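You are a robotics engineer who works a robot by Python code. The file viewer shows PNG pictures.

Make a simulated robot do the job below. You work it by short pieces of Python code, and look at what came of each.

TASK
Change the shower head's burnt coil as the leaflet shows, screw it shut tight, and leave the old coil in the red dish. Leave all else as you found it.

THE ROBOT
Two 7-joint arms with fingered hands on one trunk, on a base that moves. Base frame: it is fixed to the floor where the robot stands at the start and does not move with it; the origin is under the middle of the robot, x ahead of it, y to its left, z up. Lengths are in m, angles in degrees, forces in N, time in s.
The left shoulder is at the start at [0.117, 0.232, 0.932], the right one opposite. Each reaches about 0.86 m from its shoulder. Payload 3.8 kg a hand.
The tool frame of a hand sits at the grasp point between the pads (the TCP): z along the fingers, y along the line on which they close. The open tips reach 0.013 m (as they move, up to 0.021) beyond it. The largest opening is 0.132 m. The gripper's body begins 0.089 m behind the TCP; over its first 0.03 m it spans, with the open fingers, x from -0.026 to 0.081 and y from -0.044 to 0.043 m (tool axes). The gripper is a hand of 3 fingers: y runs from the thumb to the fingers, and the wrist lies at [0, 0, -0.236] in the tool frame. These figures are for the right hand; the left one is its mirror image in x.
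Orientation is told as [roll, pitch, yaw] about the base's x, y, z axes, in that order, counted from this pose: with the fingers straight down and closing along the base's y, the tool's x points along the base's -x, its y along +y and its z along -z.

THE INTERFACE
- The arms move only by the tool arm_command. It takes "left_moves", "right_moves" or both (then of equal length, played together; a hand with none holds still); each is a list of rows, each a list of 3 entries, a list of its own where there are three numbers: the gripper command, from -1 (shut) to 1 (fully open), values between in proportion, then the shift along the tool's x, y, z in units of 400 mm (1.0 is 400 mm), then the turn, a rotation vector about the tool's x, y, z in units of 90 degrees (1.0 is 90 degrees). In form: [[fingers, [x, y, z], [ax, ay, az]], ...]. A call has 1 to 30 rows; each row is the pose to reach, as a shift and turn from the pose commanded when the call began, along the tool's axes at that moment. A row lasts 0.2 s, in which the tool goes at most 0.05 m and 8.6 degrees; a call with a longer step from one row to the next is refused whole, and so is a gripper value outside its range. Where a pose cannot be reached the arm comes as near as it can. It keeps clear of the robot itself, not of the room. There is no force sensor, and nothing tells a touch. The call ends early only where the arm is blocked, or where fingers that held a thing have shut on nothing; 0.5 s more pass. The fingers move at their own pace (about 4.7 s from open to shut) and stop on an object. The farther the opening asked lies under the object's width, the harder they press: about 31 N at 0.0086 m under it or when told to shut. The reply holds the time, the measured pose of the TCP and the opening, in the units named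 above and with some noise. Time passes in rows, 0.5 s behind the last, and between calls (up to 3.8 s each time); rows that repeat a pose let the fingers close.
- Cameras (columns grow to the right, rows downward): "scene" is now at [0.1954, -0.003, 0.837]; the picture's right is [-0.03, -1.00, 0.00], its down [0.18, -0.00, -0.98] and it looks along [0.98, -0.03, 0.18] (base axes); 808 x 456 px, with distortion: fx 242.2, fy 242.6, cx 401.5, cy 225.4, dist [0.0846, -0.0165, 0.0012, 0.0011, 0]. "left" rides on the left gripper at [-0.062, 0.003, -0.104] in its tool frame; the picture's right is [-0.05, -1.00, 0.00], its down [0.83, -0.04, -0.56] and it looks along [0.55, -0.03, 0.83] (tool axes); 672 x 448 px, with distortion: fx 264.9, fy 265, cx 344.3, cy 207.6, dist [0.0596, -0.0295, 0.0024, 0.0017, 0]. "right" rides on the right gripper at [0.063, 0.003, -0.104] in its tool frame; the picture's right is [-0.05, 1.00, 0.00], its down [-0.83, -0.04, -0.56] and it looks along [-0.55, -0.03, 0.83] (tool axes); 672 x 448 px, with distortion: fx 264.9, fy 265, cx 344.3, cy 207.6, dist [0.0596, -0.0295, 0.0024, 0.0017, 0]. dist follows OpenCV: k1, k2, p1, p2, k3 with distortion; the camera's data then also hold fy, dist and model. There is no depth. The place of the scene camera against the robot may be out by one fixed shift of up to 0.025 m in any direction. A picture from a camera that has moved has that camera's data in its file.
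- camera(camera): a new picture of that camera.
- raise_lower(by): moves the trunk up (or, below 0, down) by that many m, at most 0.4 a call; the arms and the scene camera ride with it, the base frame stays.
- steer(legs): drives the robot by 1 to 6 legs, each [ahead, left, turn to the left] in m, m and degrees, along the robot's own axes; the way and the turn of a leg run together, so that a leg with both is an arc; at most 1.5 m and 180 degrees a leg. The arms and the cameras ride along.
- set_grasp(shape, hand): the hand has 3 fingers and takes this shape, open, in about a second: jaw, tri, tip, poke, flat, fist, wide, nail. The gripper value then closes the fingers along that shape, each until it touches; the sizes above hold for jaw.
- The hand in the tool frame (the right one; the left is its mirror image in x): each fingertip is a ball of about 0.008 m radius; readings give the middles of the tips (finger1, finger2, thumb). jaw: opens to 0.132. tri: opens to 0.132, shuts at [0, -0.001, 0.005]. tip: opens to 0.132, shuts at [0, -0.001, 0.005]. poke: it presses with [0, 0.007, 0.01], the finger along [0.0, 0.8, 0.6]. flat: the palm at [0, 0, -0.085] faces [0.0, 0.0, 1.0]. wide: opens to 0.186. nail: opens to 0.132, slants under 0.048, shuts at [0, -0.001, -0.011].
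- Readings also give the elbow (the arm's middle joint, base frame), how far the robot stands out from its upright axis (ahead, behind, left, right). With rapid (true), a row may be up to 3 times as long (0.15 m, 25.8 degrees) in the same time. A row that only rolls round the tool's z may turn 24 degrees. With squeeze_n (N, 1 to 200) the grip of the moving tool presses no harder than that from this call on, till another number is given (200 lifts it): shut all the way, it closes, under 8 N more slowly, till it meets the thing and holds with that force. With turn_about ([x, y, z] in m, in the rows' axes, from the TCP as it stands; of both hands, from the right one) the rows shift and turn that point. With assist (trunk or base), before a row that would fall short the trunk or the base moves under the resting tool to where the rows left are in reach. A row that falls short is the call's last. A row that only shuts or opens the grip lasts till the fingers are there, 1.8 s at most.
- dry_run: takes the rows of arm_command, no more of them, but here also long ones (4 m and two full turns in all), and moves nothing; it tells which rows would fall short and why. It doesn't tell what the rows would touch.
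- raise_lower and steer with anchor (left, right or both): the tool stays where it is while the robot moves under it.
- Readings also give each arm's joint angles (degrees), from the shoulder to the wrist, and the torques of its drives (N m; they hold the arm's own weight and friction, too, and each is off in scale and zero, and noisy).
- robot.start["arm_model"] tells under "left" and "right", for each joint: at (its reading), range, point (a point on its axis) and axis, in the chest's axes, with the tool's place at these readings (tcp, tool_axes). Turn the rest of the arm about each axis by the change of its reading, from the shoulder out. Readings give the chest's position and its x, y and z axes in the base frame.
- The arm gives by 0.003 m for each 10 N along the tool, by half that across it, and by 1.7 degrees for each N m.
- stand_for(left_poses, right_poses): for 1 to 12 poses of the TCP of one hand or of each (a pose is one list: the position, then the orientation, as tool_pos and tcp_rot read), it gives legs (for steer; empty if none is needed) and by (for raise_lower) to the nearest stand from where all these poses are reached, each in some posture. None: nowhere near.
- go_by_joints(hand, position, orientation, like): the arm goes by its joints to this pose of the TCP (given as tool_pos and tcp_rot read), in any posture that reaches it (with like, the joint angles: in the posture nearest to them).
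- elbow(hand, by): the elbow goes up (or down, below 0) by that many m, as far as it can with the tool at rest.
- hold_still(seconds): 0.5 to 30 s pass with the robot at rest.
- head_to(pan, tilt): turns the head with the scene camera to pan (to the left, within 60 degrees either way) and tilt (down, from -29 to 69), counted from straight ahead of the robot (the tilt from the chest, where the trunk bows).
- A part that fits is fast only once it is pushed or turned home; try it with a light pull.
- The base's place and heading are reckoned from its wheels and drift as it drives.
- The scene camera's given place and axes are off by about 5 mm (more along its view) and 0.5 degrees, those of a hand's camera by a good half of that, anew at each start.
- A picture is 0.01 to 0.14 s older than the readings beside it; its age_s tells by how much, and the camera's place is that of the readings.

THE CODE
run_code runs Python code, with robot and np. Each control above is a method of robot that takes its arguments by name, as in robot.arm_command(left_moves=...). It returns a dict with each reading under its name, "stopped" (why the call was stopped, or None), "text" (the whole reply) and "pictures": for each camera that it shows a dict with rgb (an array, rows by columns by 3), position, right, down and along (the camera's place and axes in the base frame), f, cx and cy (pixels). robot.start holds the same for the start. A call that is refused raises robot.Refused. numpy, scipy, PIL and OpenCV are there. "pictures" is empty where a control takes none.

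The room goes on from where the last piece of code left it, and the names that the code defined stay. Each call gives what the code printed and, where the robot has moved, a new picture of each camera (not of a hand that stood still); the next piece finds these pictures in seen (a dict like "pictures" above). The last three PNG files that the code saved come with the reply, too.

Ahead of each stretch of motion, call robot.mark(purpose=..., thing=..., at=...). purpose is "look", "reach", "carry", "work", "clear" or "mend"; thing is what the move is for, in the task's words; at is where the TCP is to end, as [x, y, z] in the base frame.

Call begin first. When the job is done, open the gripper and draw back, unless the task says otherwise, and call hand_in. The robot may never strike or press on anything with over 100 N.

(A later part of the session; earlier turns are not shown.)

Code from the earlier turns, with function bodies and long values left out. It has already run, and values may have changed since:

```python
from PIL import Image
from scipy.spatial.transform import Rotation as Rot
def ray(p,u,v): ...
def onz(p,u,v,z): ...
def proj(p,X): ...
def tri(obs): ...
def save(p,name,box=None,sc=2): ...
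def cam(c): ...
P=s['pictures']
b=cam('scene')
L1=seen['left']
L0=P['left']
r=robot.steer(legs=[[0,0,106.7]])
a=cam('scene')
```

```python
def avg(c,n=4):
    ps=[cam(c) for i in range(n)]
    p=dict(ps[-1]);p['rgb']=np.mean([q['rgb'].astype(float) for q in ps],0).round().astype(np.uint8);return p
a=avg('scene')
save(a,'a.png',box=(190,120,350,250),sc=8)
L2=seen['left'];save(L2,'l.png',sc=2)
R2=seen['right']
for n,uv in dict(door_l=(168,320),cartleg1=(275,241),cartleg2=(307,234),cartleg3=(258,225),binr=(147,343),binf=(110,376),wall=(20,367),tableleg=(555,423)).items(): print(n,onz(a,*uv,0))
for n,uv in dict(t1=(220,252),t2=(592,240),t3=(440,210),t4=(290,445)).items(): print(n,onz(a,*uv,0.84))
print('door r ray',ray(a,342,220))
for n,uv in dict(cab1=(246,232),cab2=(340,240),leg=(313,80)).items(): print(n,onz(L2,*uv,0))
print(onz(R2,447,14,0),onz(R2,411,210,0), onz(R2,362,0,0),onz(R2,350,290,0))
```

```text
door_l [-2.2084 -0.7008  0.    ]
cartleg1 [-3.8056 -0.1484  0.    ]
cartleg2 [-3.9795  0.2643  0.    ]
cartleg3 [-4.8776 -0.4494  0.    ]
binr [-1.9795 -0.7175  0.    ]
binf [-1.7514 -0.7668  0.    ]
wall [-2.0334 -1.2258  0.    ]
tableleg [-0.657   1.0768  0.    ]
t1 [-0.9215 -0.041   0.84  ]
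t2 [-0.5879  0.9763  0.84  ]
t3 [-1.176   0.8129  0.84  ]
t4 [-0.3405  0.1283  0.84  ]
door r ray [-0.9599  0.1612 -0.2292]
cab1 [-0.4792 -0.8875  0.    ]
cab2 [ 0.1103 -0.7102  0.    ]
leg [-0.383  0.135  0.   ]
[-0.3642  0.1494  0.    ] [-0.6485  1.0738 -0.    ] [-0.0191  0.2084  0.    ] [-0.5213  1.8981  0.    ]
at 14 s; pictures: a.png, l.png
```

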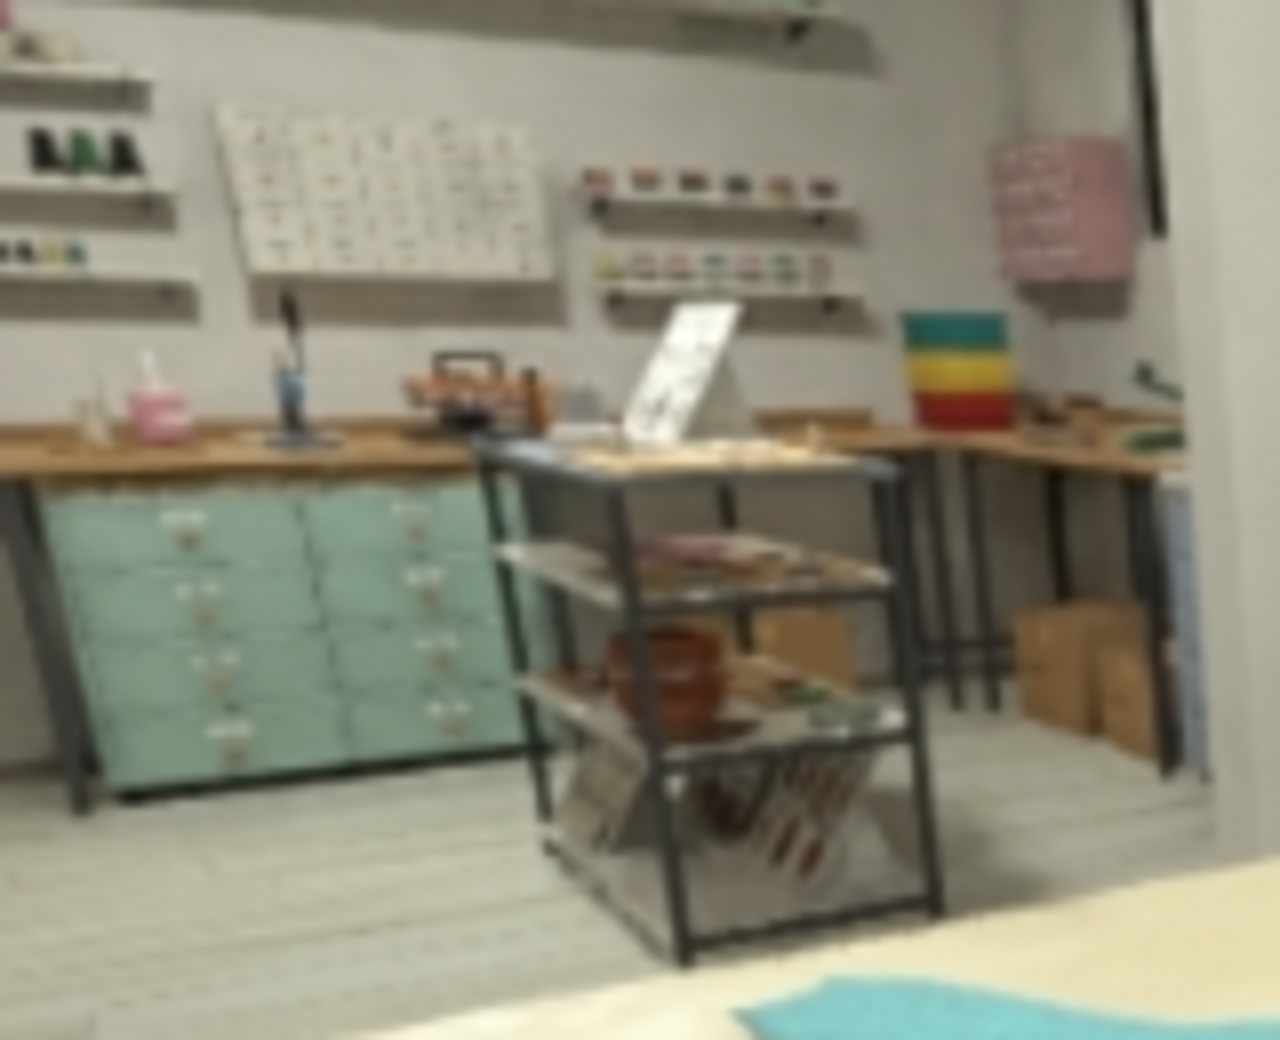

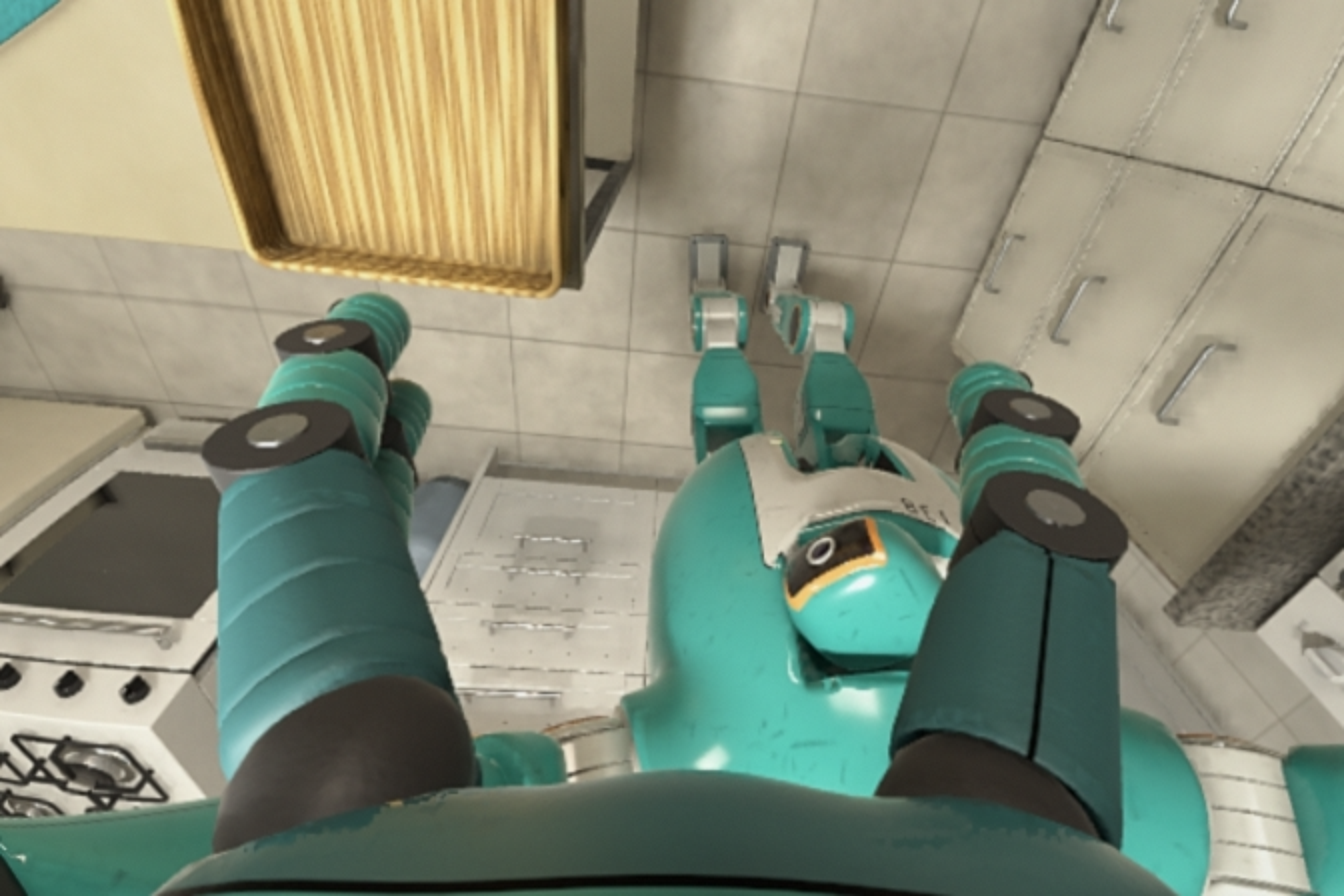

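```python
TH=np.radians(16.7);EX=np.array([np.cos(TH),np.sin(TH)]);EY=np.array([-np.sin(TH),np.cos(TH)])
def uv(p): return np.array([p[0]*EX[0]+p[1]*EX[1],p[0]*EY[0]+p[1]*EY[1]]+list(p[2:]))
def xy(q): return np.array(list(q[0]*EX+q[1]*EY)+list(q[2:]))
def leg(p0,p1):
    th=np.radians((p1[2]-p0[2]+180)%360-180);h=np.radians(p0[2])
    d=np.array([[np.cos(h),np.sin(h)],[-np.sin(h),np.cos(h)]])@(np.array(p1[:2])-np.array(p0[:2]))
    if abs(th)>1e-4:
        V=np.array([[np.sin(th),-(1-np.cos(th))],[1-np.cos(th),np.sin(th)]])/th;d=np.linalg.solve(V,d)
    return [float(d[0]),float(d[1]),float(np.degrees(th))]
def legs(p0,ps):
    out=[]
    for p in ps: out.append(leg(p0,p));p0=p
    return out
for n,q in dict(fr1=(0,198,0),fr2=(72,204,0),st=(100,211,0),sth=(85,313,.72),sttop=(75,362,.9)).items(): print(n,uv(onz(L2,*q)))
lg=legs(r['robot x, y, heading'],[xy([-0.05,-0.16,196.7]),xy([-0.7,-0.16,196.7])]);print(lg)
robot.mark(purpose='reach',thing='the shower head on the trolley',at=[-4.3,-0.3,1.25])
r=robot.steer(legs=lg);print(r['stopped'],uv(r['robot x, y, heading']))
r=robot.head_to(pan=-10,tilt=15)
a=cam('scene'); save(a,'a.png',sc=2)
```

```text
fr1 [-2.1322 -0.6099  0.    ]
fr2 [-1.7087 -0.6063  0.    ]
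st [-1.5643 -0.641   0.    ]
sth [-1.0758 -0.5556  0.72  ]
sttop [-0.9692 -0.5444  0.9   ]
[[-0.07971834931012652, 0.16844763508569444, 86.5], [0.6499999999999999, -8.92056429631146e-18, 0.0]]
None [  -0.6974   -0.152  -163.1   ]
at 23 s; pictures: scene, right, left, a.png
```

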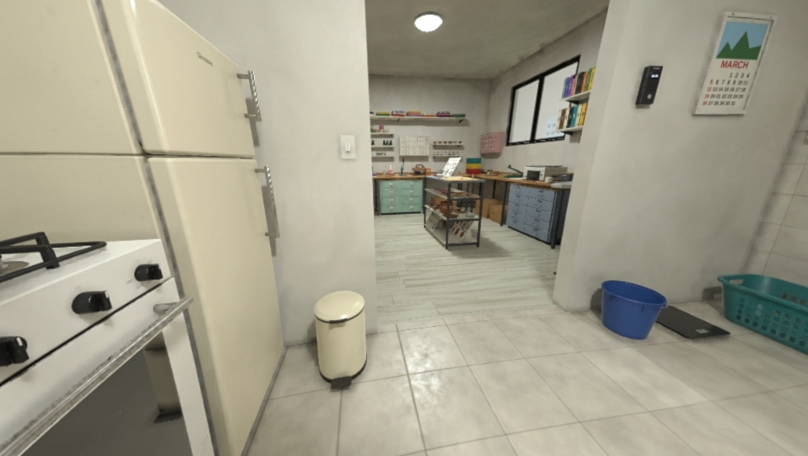

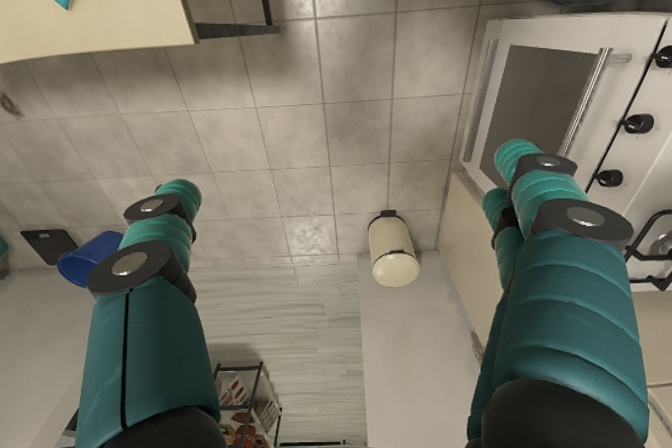

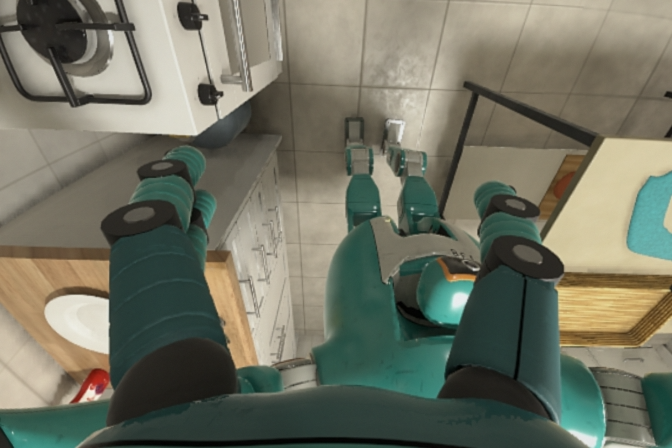

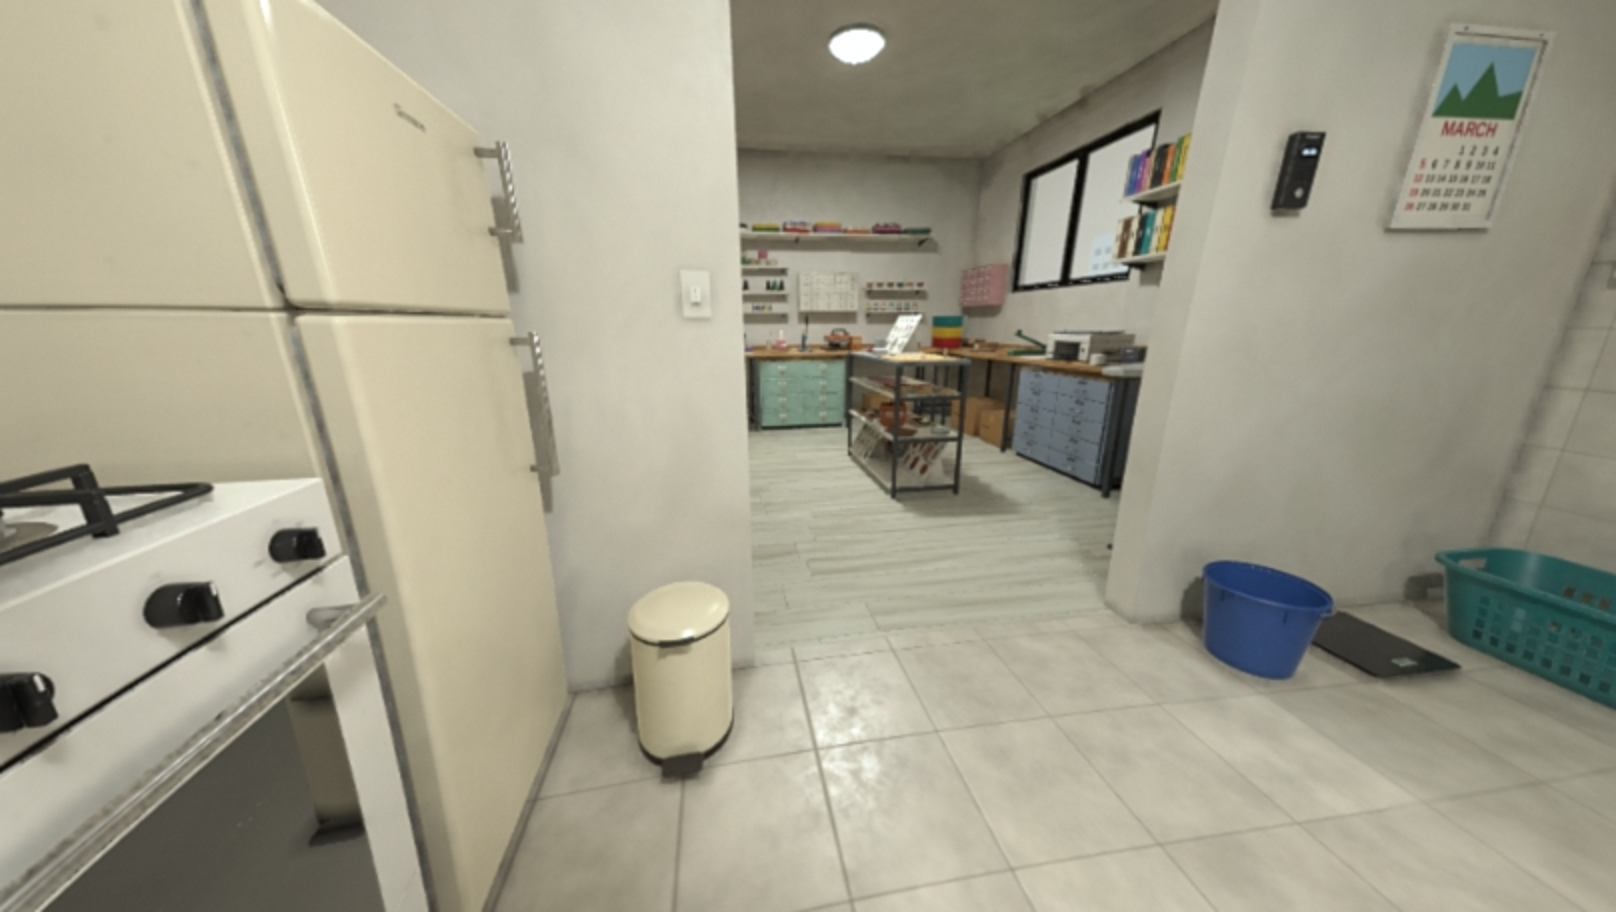

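```python
for n,q in dict(dl=(377,334,0),dr=(567,311,0),dr2=(553,302,0),tub=(603,322,0),tub2=(640,339,0),ped=(341,390,0),binr=(367,362,0),fr=(243,454,0),fr2=(285,348,0),c1=(447,249,0),c2=(478,247,0),c3=(424,228,0),tile1=(397,325,0),tile2=(424,448,0)).items(): print(n,uv(onz(a,*q)))
R2=seen['right'];L2=seen['left']
for n,q in dict(tleg=(278,30,0),tcorner=(194,43,.84),fr=(452,172,0),dl=(358,254,0),t1=(316,10,0),t2=(338,255,0)).items(): print(n,uv(onz(R2,*q)))
```

```text
dl [-2.2839 -0.0532  0.    ]
dr [-2.318  1.344  0.   ]
dr2 [-2.4346  1.3341  0.    ]
tub [-2.1785  1.4791  0.    ]
tub2 [-2.0115  1.5432  0.    ]
ped [-1.9332 -0.253   0.    ]
binr [-2.0748 -0.124   0.    ]
fr [-1.7454 -0.5952  0.    ]
fr2 [-2.2742 -0.5954  0.    ]
c1 [-3.6794  0.939   0.    ]
c2 [-3.6851  1.3573  0.    ]
c3 [-4.6889  0.9133  0.    ]
tile1 [-2.3465  0.0869  0.    ]
tile2 [-1.6328  0.0791  0.    ]
tleg [-0.982   0.2519  0.    ]
tcorner [-0.9948  0.2172  0.84  ]
fr [-1.6859 -0.593   0.    ]
dl [-2.2881 -0.0531  0.    ]
t1 [-0.9241  0.085   0.    ]
t2 [-2.2905  0.0866  0.    ]
at 23 s; pictures: none, as the robot has not moved
```

```python
lg=legs(r['robot x, y, heading'],[xy([-1.22,-0.10,196.7]),xy([-1.38,0.10,196.7]),xy([-1.65,0.62,196.7]),xy([-2.75,0.60,196.7])]);print(lg)
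r=robot.steer(legs=lg);print(r['stopped'],uv(r['robot x, y, heading']))
a=cam('scene'); save(a,'a.png',sc=2)
```

```text
[[0.5224176438981415, -0.052890571901348146, -0.20000000000004547], [0.15999999999999973, -0.19999999999999996, 0.0], [0.27000000000000024, -0.52, 0.0], [1.1, 0.019999999999999928, 0.0]]
None [  -2.7151    0.5852 -162.3   ]
at 38 s; pictures: scene, right, left, a.png
```

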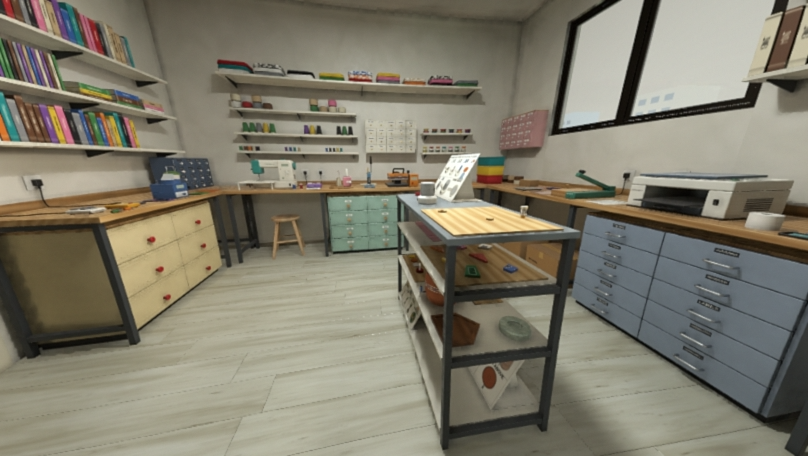

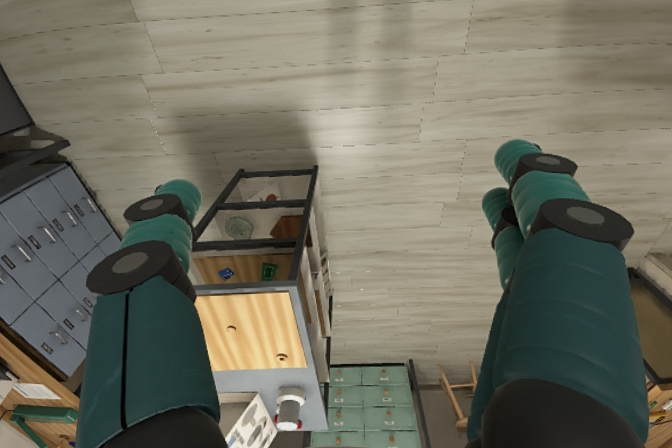

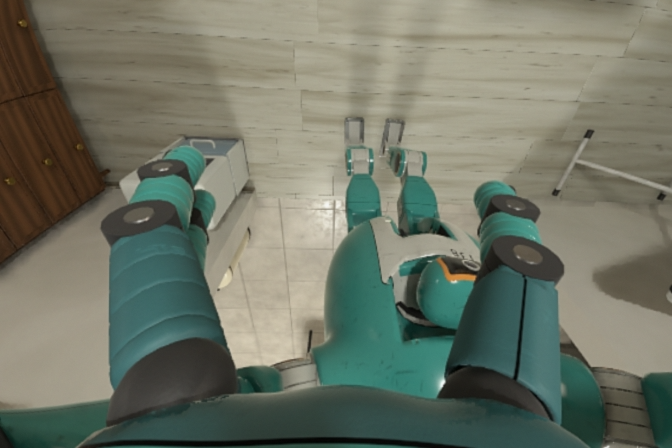

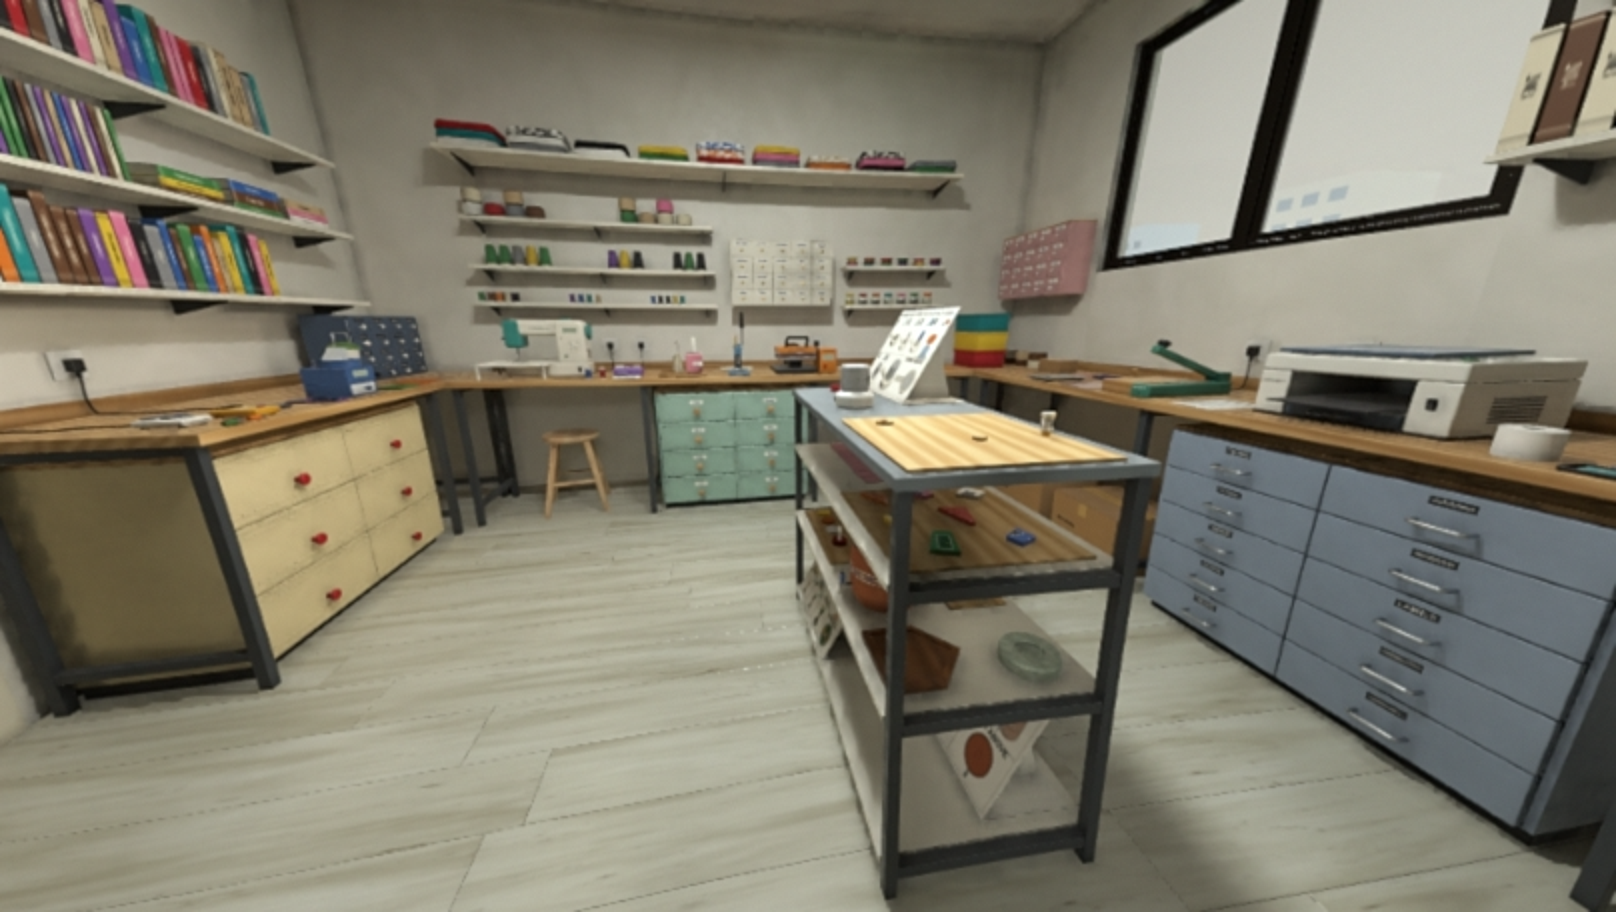

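```python
a=avg('scene');R2=avg('right')
save(a,'a.png',box=(390,140,590,260),sc=7);save(R2,'r.png',box=(180,270,360,448),sc=6)
for n,q in dict(c1=(445,449,0),c2=(543,431,0),c3=(401,306,0)).items(): print(n,uv(onz(a,*q)))
for n,q in dict(c1=(316,167,0),c2=(241,170,0)).items(): print(n,uv(onz(R2,*q)))
for n,(p,q) in dict(corner=((446,240),(297,285)),far=((397,195),(326,430)),head=((427,183),(290,424)),leaf=((451,201),(258,393))).items():
    X,e=tri([(a,*p),(R2,*q)]);print(n,uv(X),e)
for z in (.86,.88,.9):print([uv(onz(a,*q,z)) for q in[(446,240),(580,231),(397,195)]],[uv(onz(R2,*q,z)) for q in[(297,285),(326,430)]])
```

```text
c1 [-3.6392  0.8762  0.    ]
c2 [-3.648   1.2938  0.    ]
c3 [-4.5819  0.8525  0.    ]
c1 [-3.6364  0.8821  0.    ]
c2 [-3.6421  1.3031  0.    ]
corner [-3.6123  0.8489  0.8471] [0.00857845224073888, 0.008578452240738865]
far [-4.706   0.8476  0.8378] [0.004988020818249853, 0.004988020818250001]
head [-4.2243  0.9414  0.9654] [0.0025662645235554056, 0.002566264523555593]
leaf [-4.2301  1.0873  0.8625] [0.006095581821809365, 0.006095581821809322]
[array([-3.5828,  0.8293,  0.86  ]), array([-3.6105,  1.275 ,  0.86  ]), array([-4.5555,  0.8219,  0.86  ])] [array([-3.5917,  0.8522,  0.86  ]), array([-4.6281,  0.8454,  0.86  ])]
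[array([-3.5249,  0.8084,  0.88  ]), array([-3.5501,  1.2138,  0.88  ]), array([-4.4097,  0.8016,  0.88  ])] [array([-3.568,  0.846,  0.88 ]), array([-4.5625,  0.8395,  0.88  ])]
[array([-3.467 ,  0.7875,  0.9   ]), array([-3.4897,  1.1527,  0.9   ]), array([-4.264 ,  0.7814,  0.9   ])] [array([-3.5443,  0.8398,  0.9   ]), array([-4.497 ,  0.8336,  0.9   ])]
at 38 s; pictures: a.png, r.png
```

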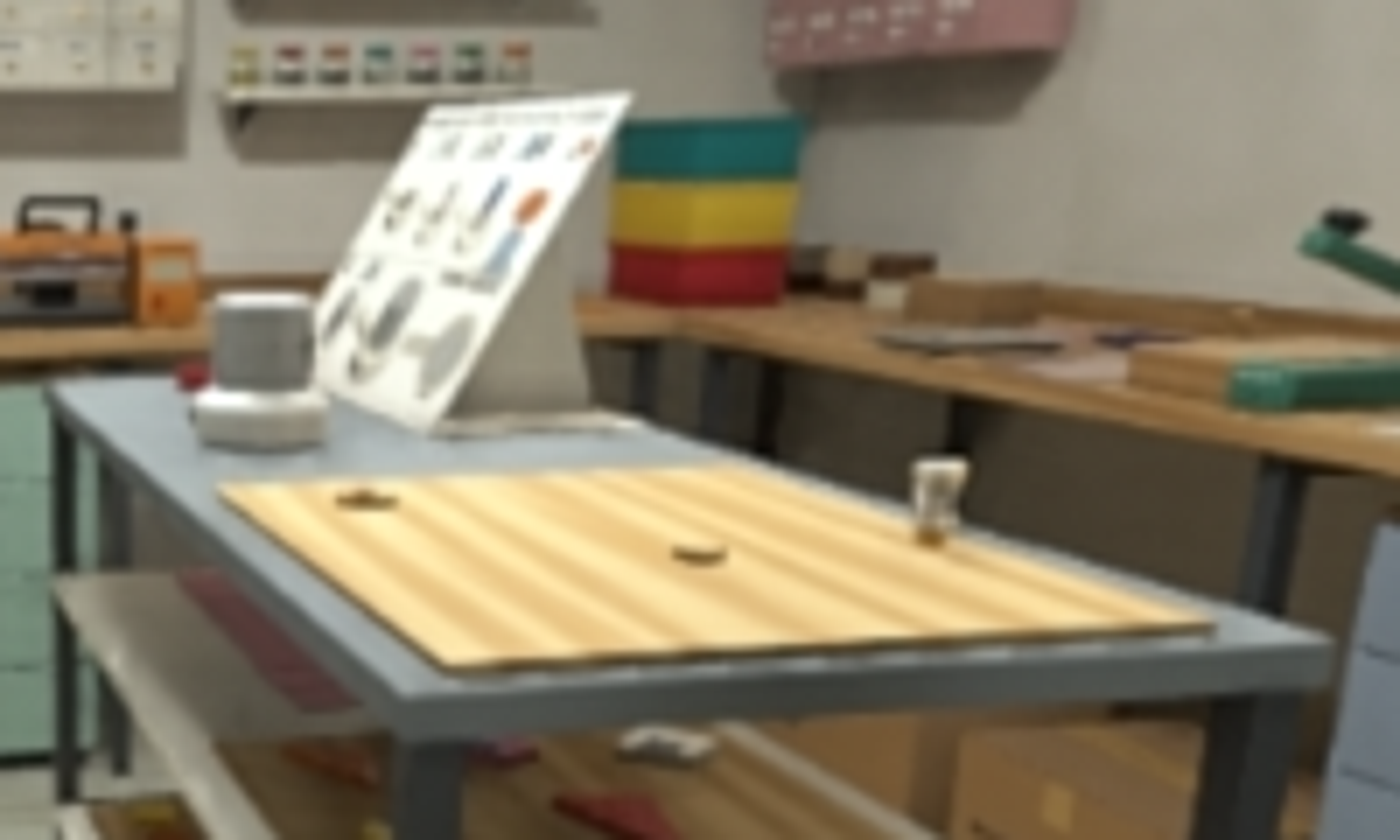

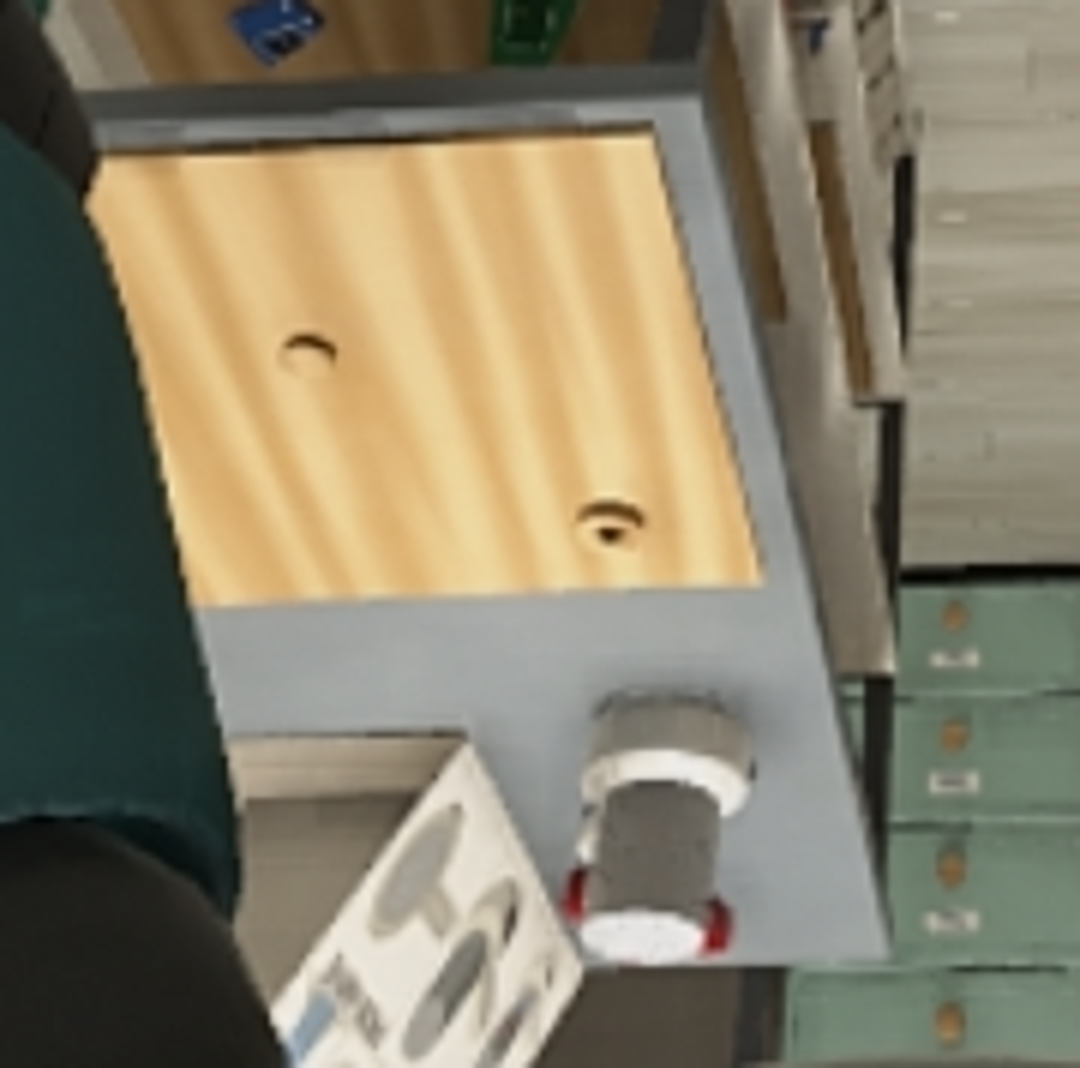

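```python
robot.mark(purpose='reach',thing='the shower head on the trolley',at=list(xy([-4.3,0.85,1.25])))
lg=legs(r['robot x, y, heading'],[xy([-3.95,0.22,197.7]),xy([-4.36,0.40,107.7])]);print(lg)
r=robot.steer(legs=lg);print(r['stopped'],uv(r['robot x, y, heading']))
r=robot.head_to(pan=0,tilt=20)
a=avg('scene'); save(a,'a.png',sc=2)
```

```text
[[1.2411289598194084, 0.34357310999131585, 0.0], [0.46646697086869376, 0.17252688309619252, -89.99999999999999]]
None [ -4.3541   0.3657 108.4   ]
at 50 s; pictures: scene, right, left, a.png
```

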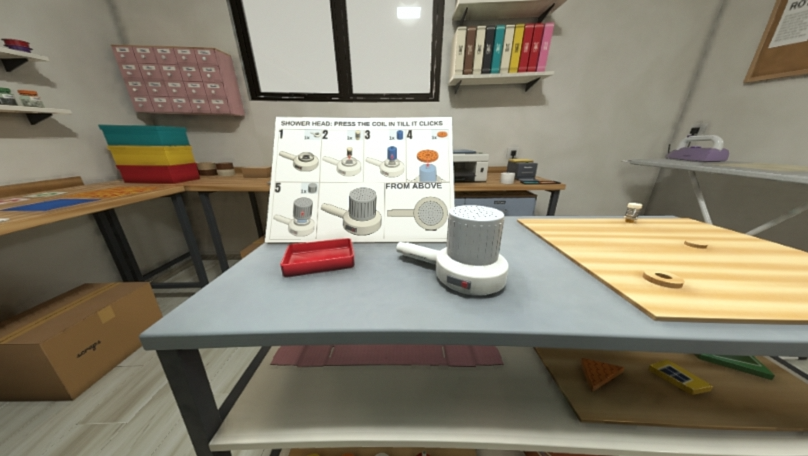

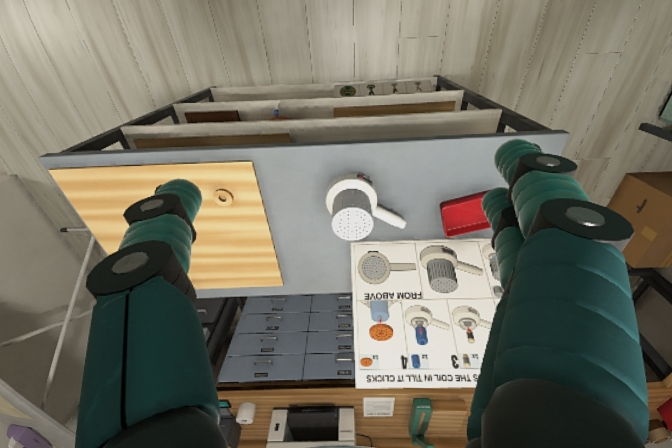

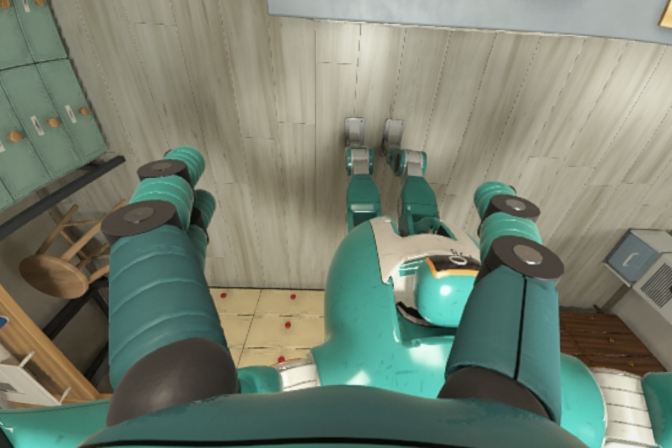

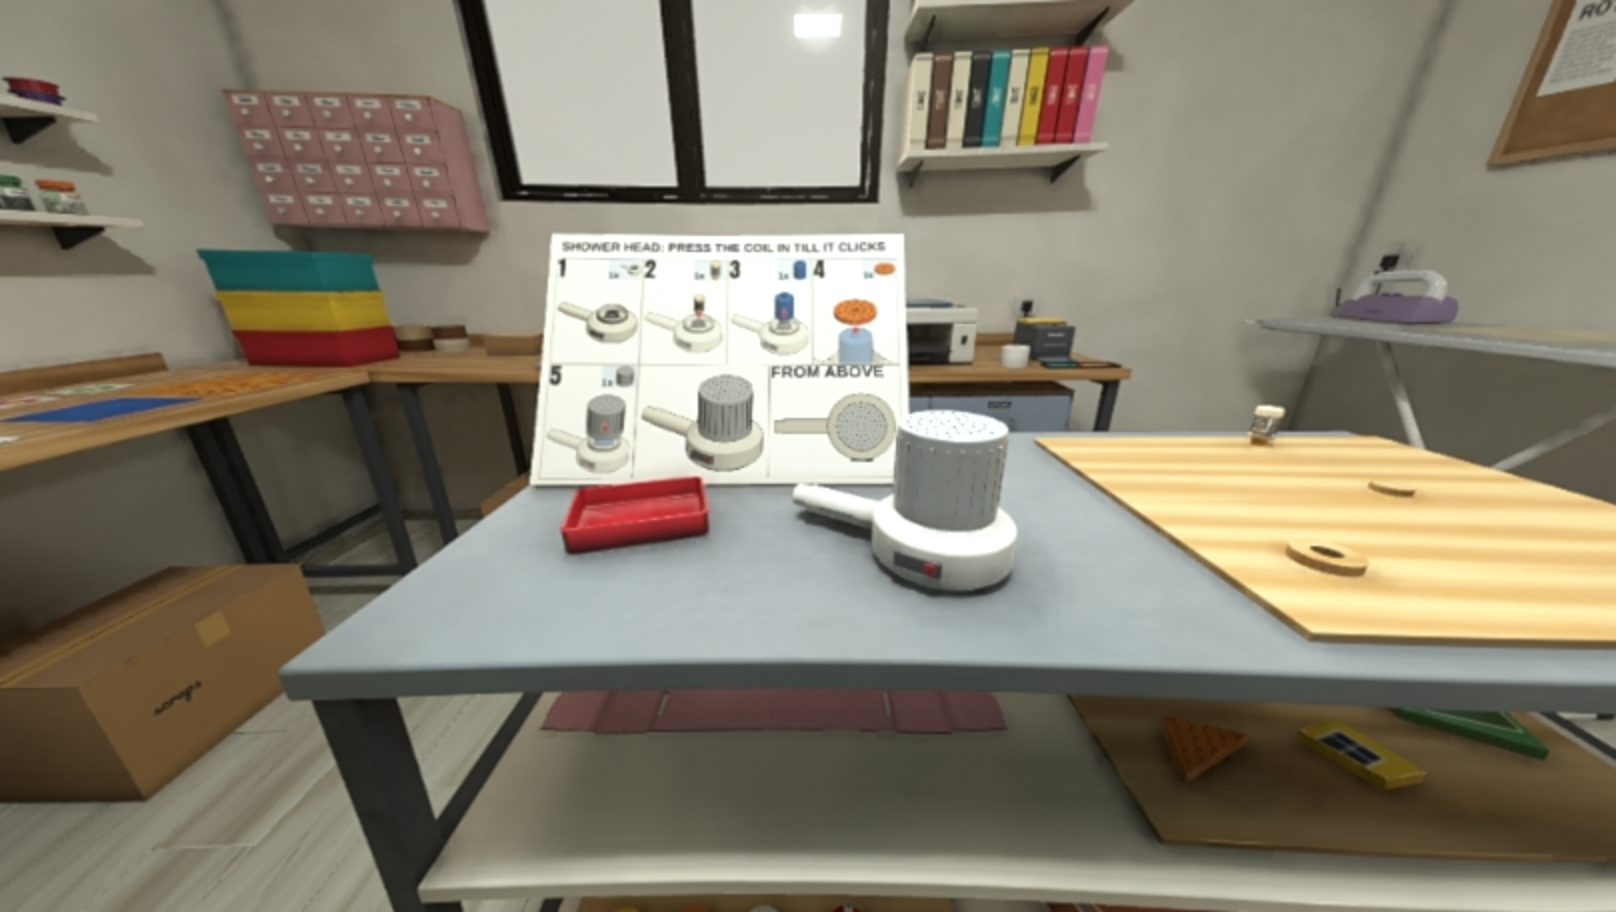

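```python
S3=avg('scene',8);R3=avg('right',8);Sa=a
save(S3,'a.png',box=(255,108,465,250),sc=7);save(S3,'b.png',box=(385,190,725,310),sc=4.5)
Image.fromarray(R3['rgb']).crop((310,160,510,400)).rotate(180).resize((1100,1320),Image.BICUBIC).save('r.png')
```

```text
at 50 s; pictures: a.png, b.png, r.png
```

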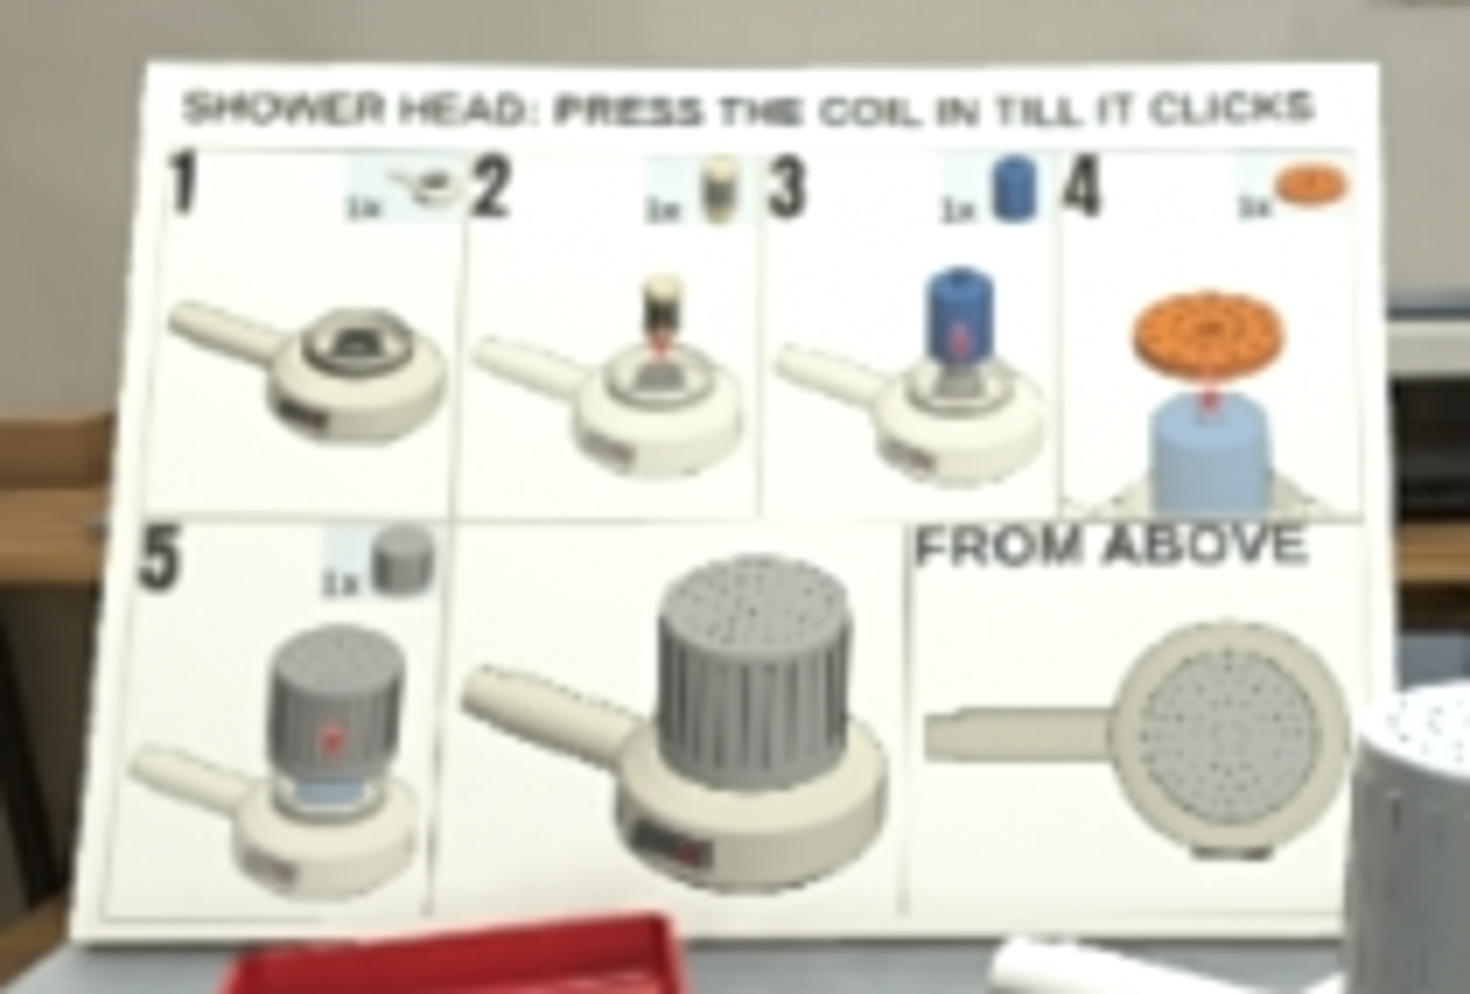

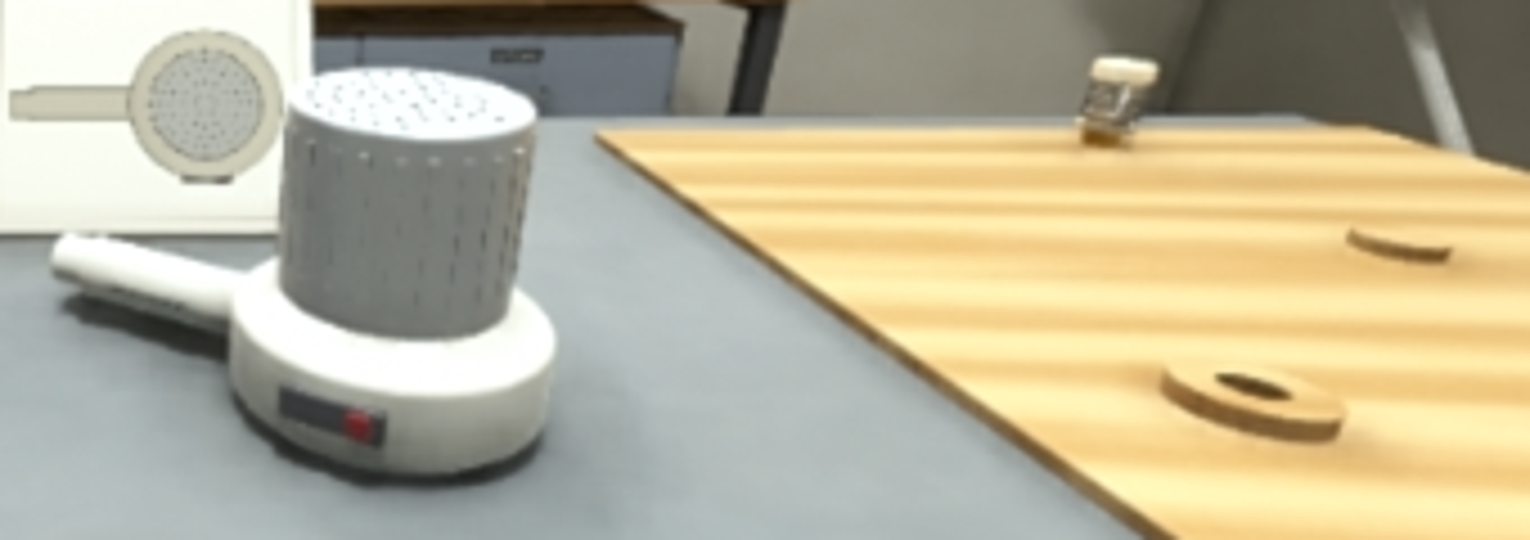

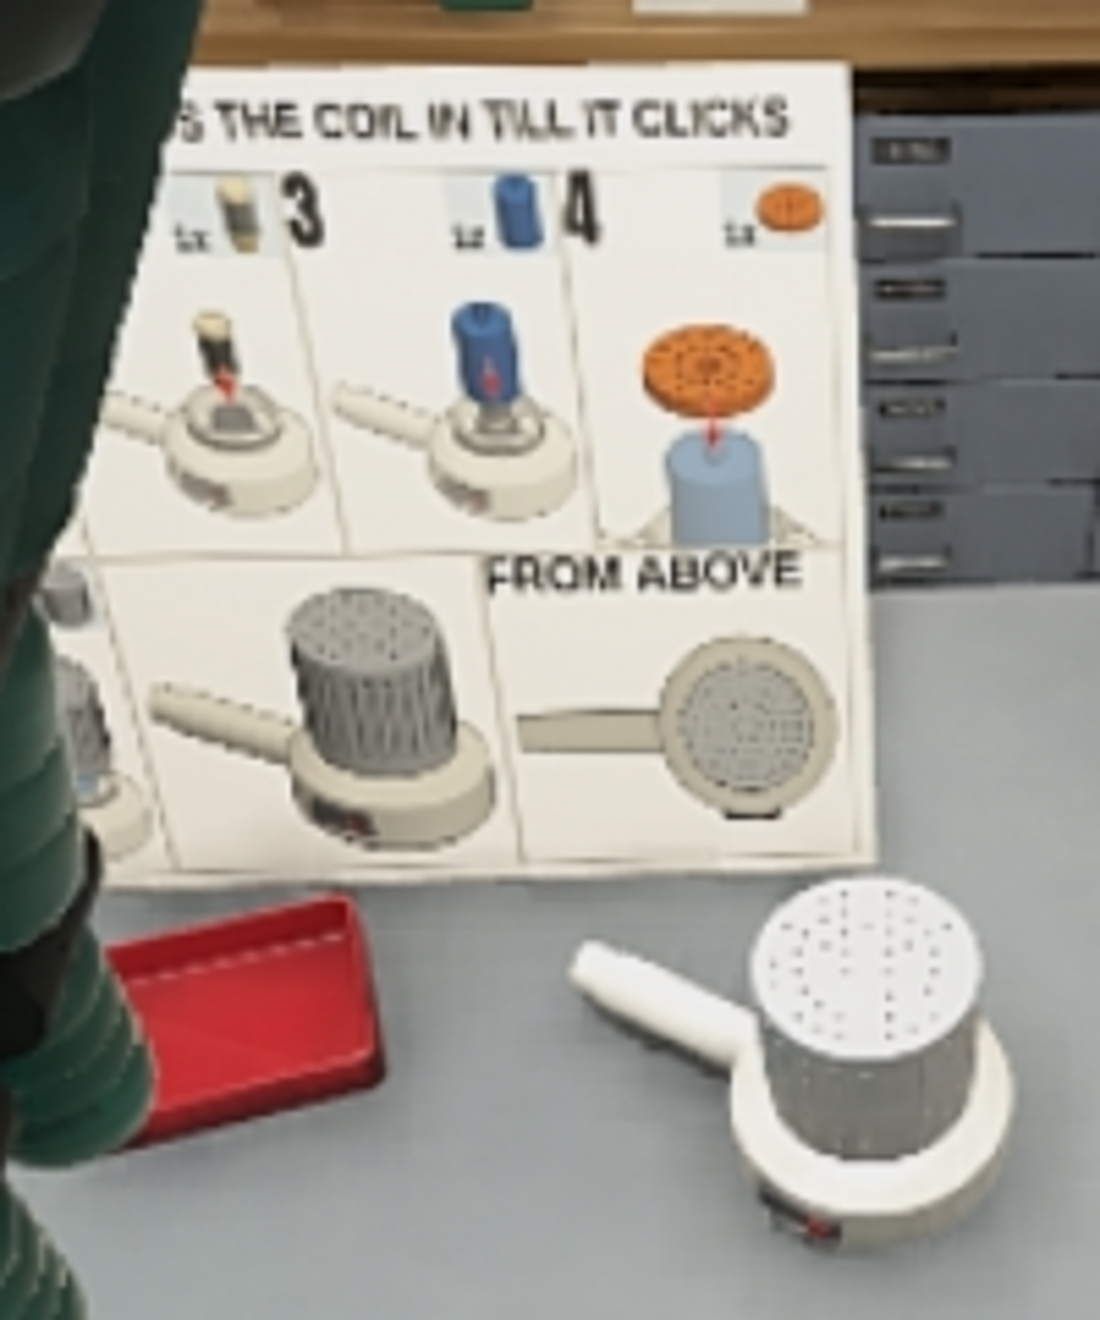

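```python
from PIL import ImageDraw
def zoom(p,name,box,sc=8,pts=None,curves=None,grid=10,gamma=1,rot=False):
    im=Image.fromarray(p['rgb']).crop(box);im=im.resize((int(im.width*sc),int(im.height*sc)),Image.BICUBIC)
    if gamma!=1: im=Image.fromarray((255*(np.array(im)/255.)**gamma).astype(np.uint8))
    d=ImageDraw.Draw(im);f=lambda u,v:((u+.5-box[0])*sc,(v+.5-box[1])*sc)
    if grid:
        for u in range(-(-box[0]//grid)*grid,box[2],grid): x=f(u,0)[0];d.line([x,0,x,8],fill=(255,0,255));d.text((x+2,8),str(u),fill=(255,0,255))
        for v in range(-(-box[1]//grid)*grid,box[3],grid): y=f(0,v)[1];d.line([0,y,8,y],fill=(255,0,255));d.text((10,y-5),str(v),fill=(255,0,255))
    for q in (pts if pts is not None else []):
        x,y=f(*q);d.line([x-5,y,x+5,y],fill=(255,0,0));d.line([x,y-5,x,y+5],fill=(255,0,0))
    for c in curves or []:
        for q in c:
            x,y=f(*q);d.ellipse([x-1,y-1,x+1,y+1],fill=(255,0,0))
    if name: im.save(name)
    return im
zoom(S3,'a.png',(380,195,530,305),9,gamma=1.5);zoom(R3,'r.png',(310,160,430,255),10,gamma=1.5)
W0=np.array(r['robot x, y, heading'][:2]+[0]);WH=108.4
def Rz(a): return Rot.from_euler('z',a,degrees=True).as_matrix()
def toW(p): return Rz(-WH)@(np.array(p)-W0)
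def frW(p): return Rz(WH)@np.array(p)+W0
for n,(p,q) in dict(corner=((140,336),(568,134)),board1=((655.5,317),(252.5,161)),board2=((518,218.5),(283,286)),knob=((463.7,284),(360,176.5)),dish=((353.7,255),(440,203.5)),dish2=((350.5,238.5),(447,237)),leafTR=((451.7,116.6),(355,387.5)),ring=((663,275.5),(223.5,197.5)),cap=((476,212.5),(352,223.5)),hend=((398.5,247),(405,225.5))).items():
    X,e=tri([(S3,*p),(R3,*q)]);print(n,toW(X),np.round(e,4))
for q in [(568,134),(300,147),(40,156),(200,298),(350,291)]: print(toW(onz(R3,*q,.845)))
for q in [(140,336),(400,332),(800,339),(510,216),(674,216),(630,221),(696,245),(266,243),(445,242)]: print(toW(onz(S3,*q,.845)))
print(r['text'])
```

```text
corner [0.4785 0.3038 0.8415] [0.0081 0.0081]
board1 [ 0.5029 -0.3241  0.8476] [0.001 0.001]
board2 [ 0.8821 -0.3256  0.8542] [0.0033 0.0033]
knob [ 0.5464 -0.0987  0.8593] [0.0066 0.0066]
dish [0.6104 0.0754 0.8751] [0.0099 0.0099]
dish2 [0.7154 0.1065 0.8628] [0.006 0.006]
leafTR [ 0.8784 -0.1265  1.1126] [0.0076 0.0076]
ring [ 0.5782 -0.4007  0.8631] [0.0016 0.0016]
cap [ 0.593  -0.12    0.9585] [0.0058 0.0058]
hend [0.6788 0.0034 0.8598] [0.0046 0.0046]
[0.4806 0.2926 0.845 ]
[ 0.4778 -0.2233  0.845 ]
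[ 0.4708 -0.7489  0.845 ]
[ 0.9265 -0.5832  0.845 ]
[ 0.9224 -0.1405  0.845 ]
[0.4733 0.309  0.845 ]
[0.4697 0.0032 0.845 ]
[ 0.4758 -0.4533  0.845 ]
[ 0.9381 -0.3252  0.845 ]
[ 0.936 -0.772  0.845]
[ 0.8918 -0.6204  0.845 ]
[ 0.7359 -0.6175  0.845 ]
[0.7384 0.3055 0.845 ]
[ 0.7422 -0.0983  0.845 ]
t: 50.2
left_tool_pos: [-4.572, -0.5734, 1.2519]
left_tcp_rot: [0.0, -0.1, 108.5]
left_grip_width: 0.1319
left_shape: jaw
left_fingertips: [[-0.0123, 0.074, 0.0049], [0.0116, 0.0743, 0.0052], [0.0004, -0.0749, 0.0041]]
left_joint angles: [115.7, 62.7, -61.2, 91.6, -62.1, 115.2, -26.2]
left_joint torques: [13.16, 1.91, 3.33, -2.34, 0.03, 0.02, -0.24]
left_elbow: [-4.7411, -0.7776, 1.3475]
right_tool_pos: [-4.2655, -0.5288, 1.2514]
right_tcp_rot: [0.0, -0.1, 108.5]
right_grip_width: 0.1319
right_shape: jaw
right_fingertips: [[0.0125, 0.0736, 0.0057], [-0.0119, 0.0738, 0.0057], [-0.0002, -0.0748, 0.0036]]
right_joint angles: [115.0, 58.1, -53.9, 100.5, 122.3, -115.3, -10.3]
right_joint torques: [13.08, 2.71, 4.88, -1.52, 0.0, 0.07, 0.21]
right_elbow: [-4.0029, -0.5137, 1.3468]
trunk travel left (down, up): [-0.478, 0.003]
robot x, y, heading: [-4.2756, -0.9008, 108.4]
stands out: [0.49, 0.28, 0.473, 0.453]
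chest position: [-4.2726, -0.9135, 1.1816]
chest axes: [[-0.3145, 0.9394, -0.1366], [-0.9483, -0.3174, 0.0], [-0.0434, 0.1296, 0.9906]]
head pan, tilt: [0.0, 19.9]
at 50 s; pictures: a.png, r.png
```

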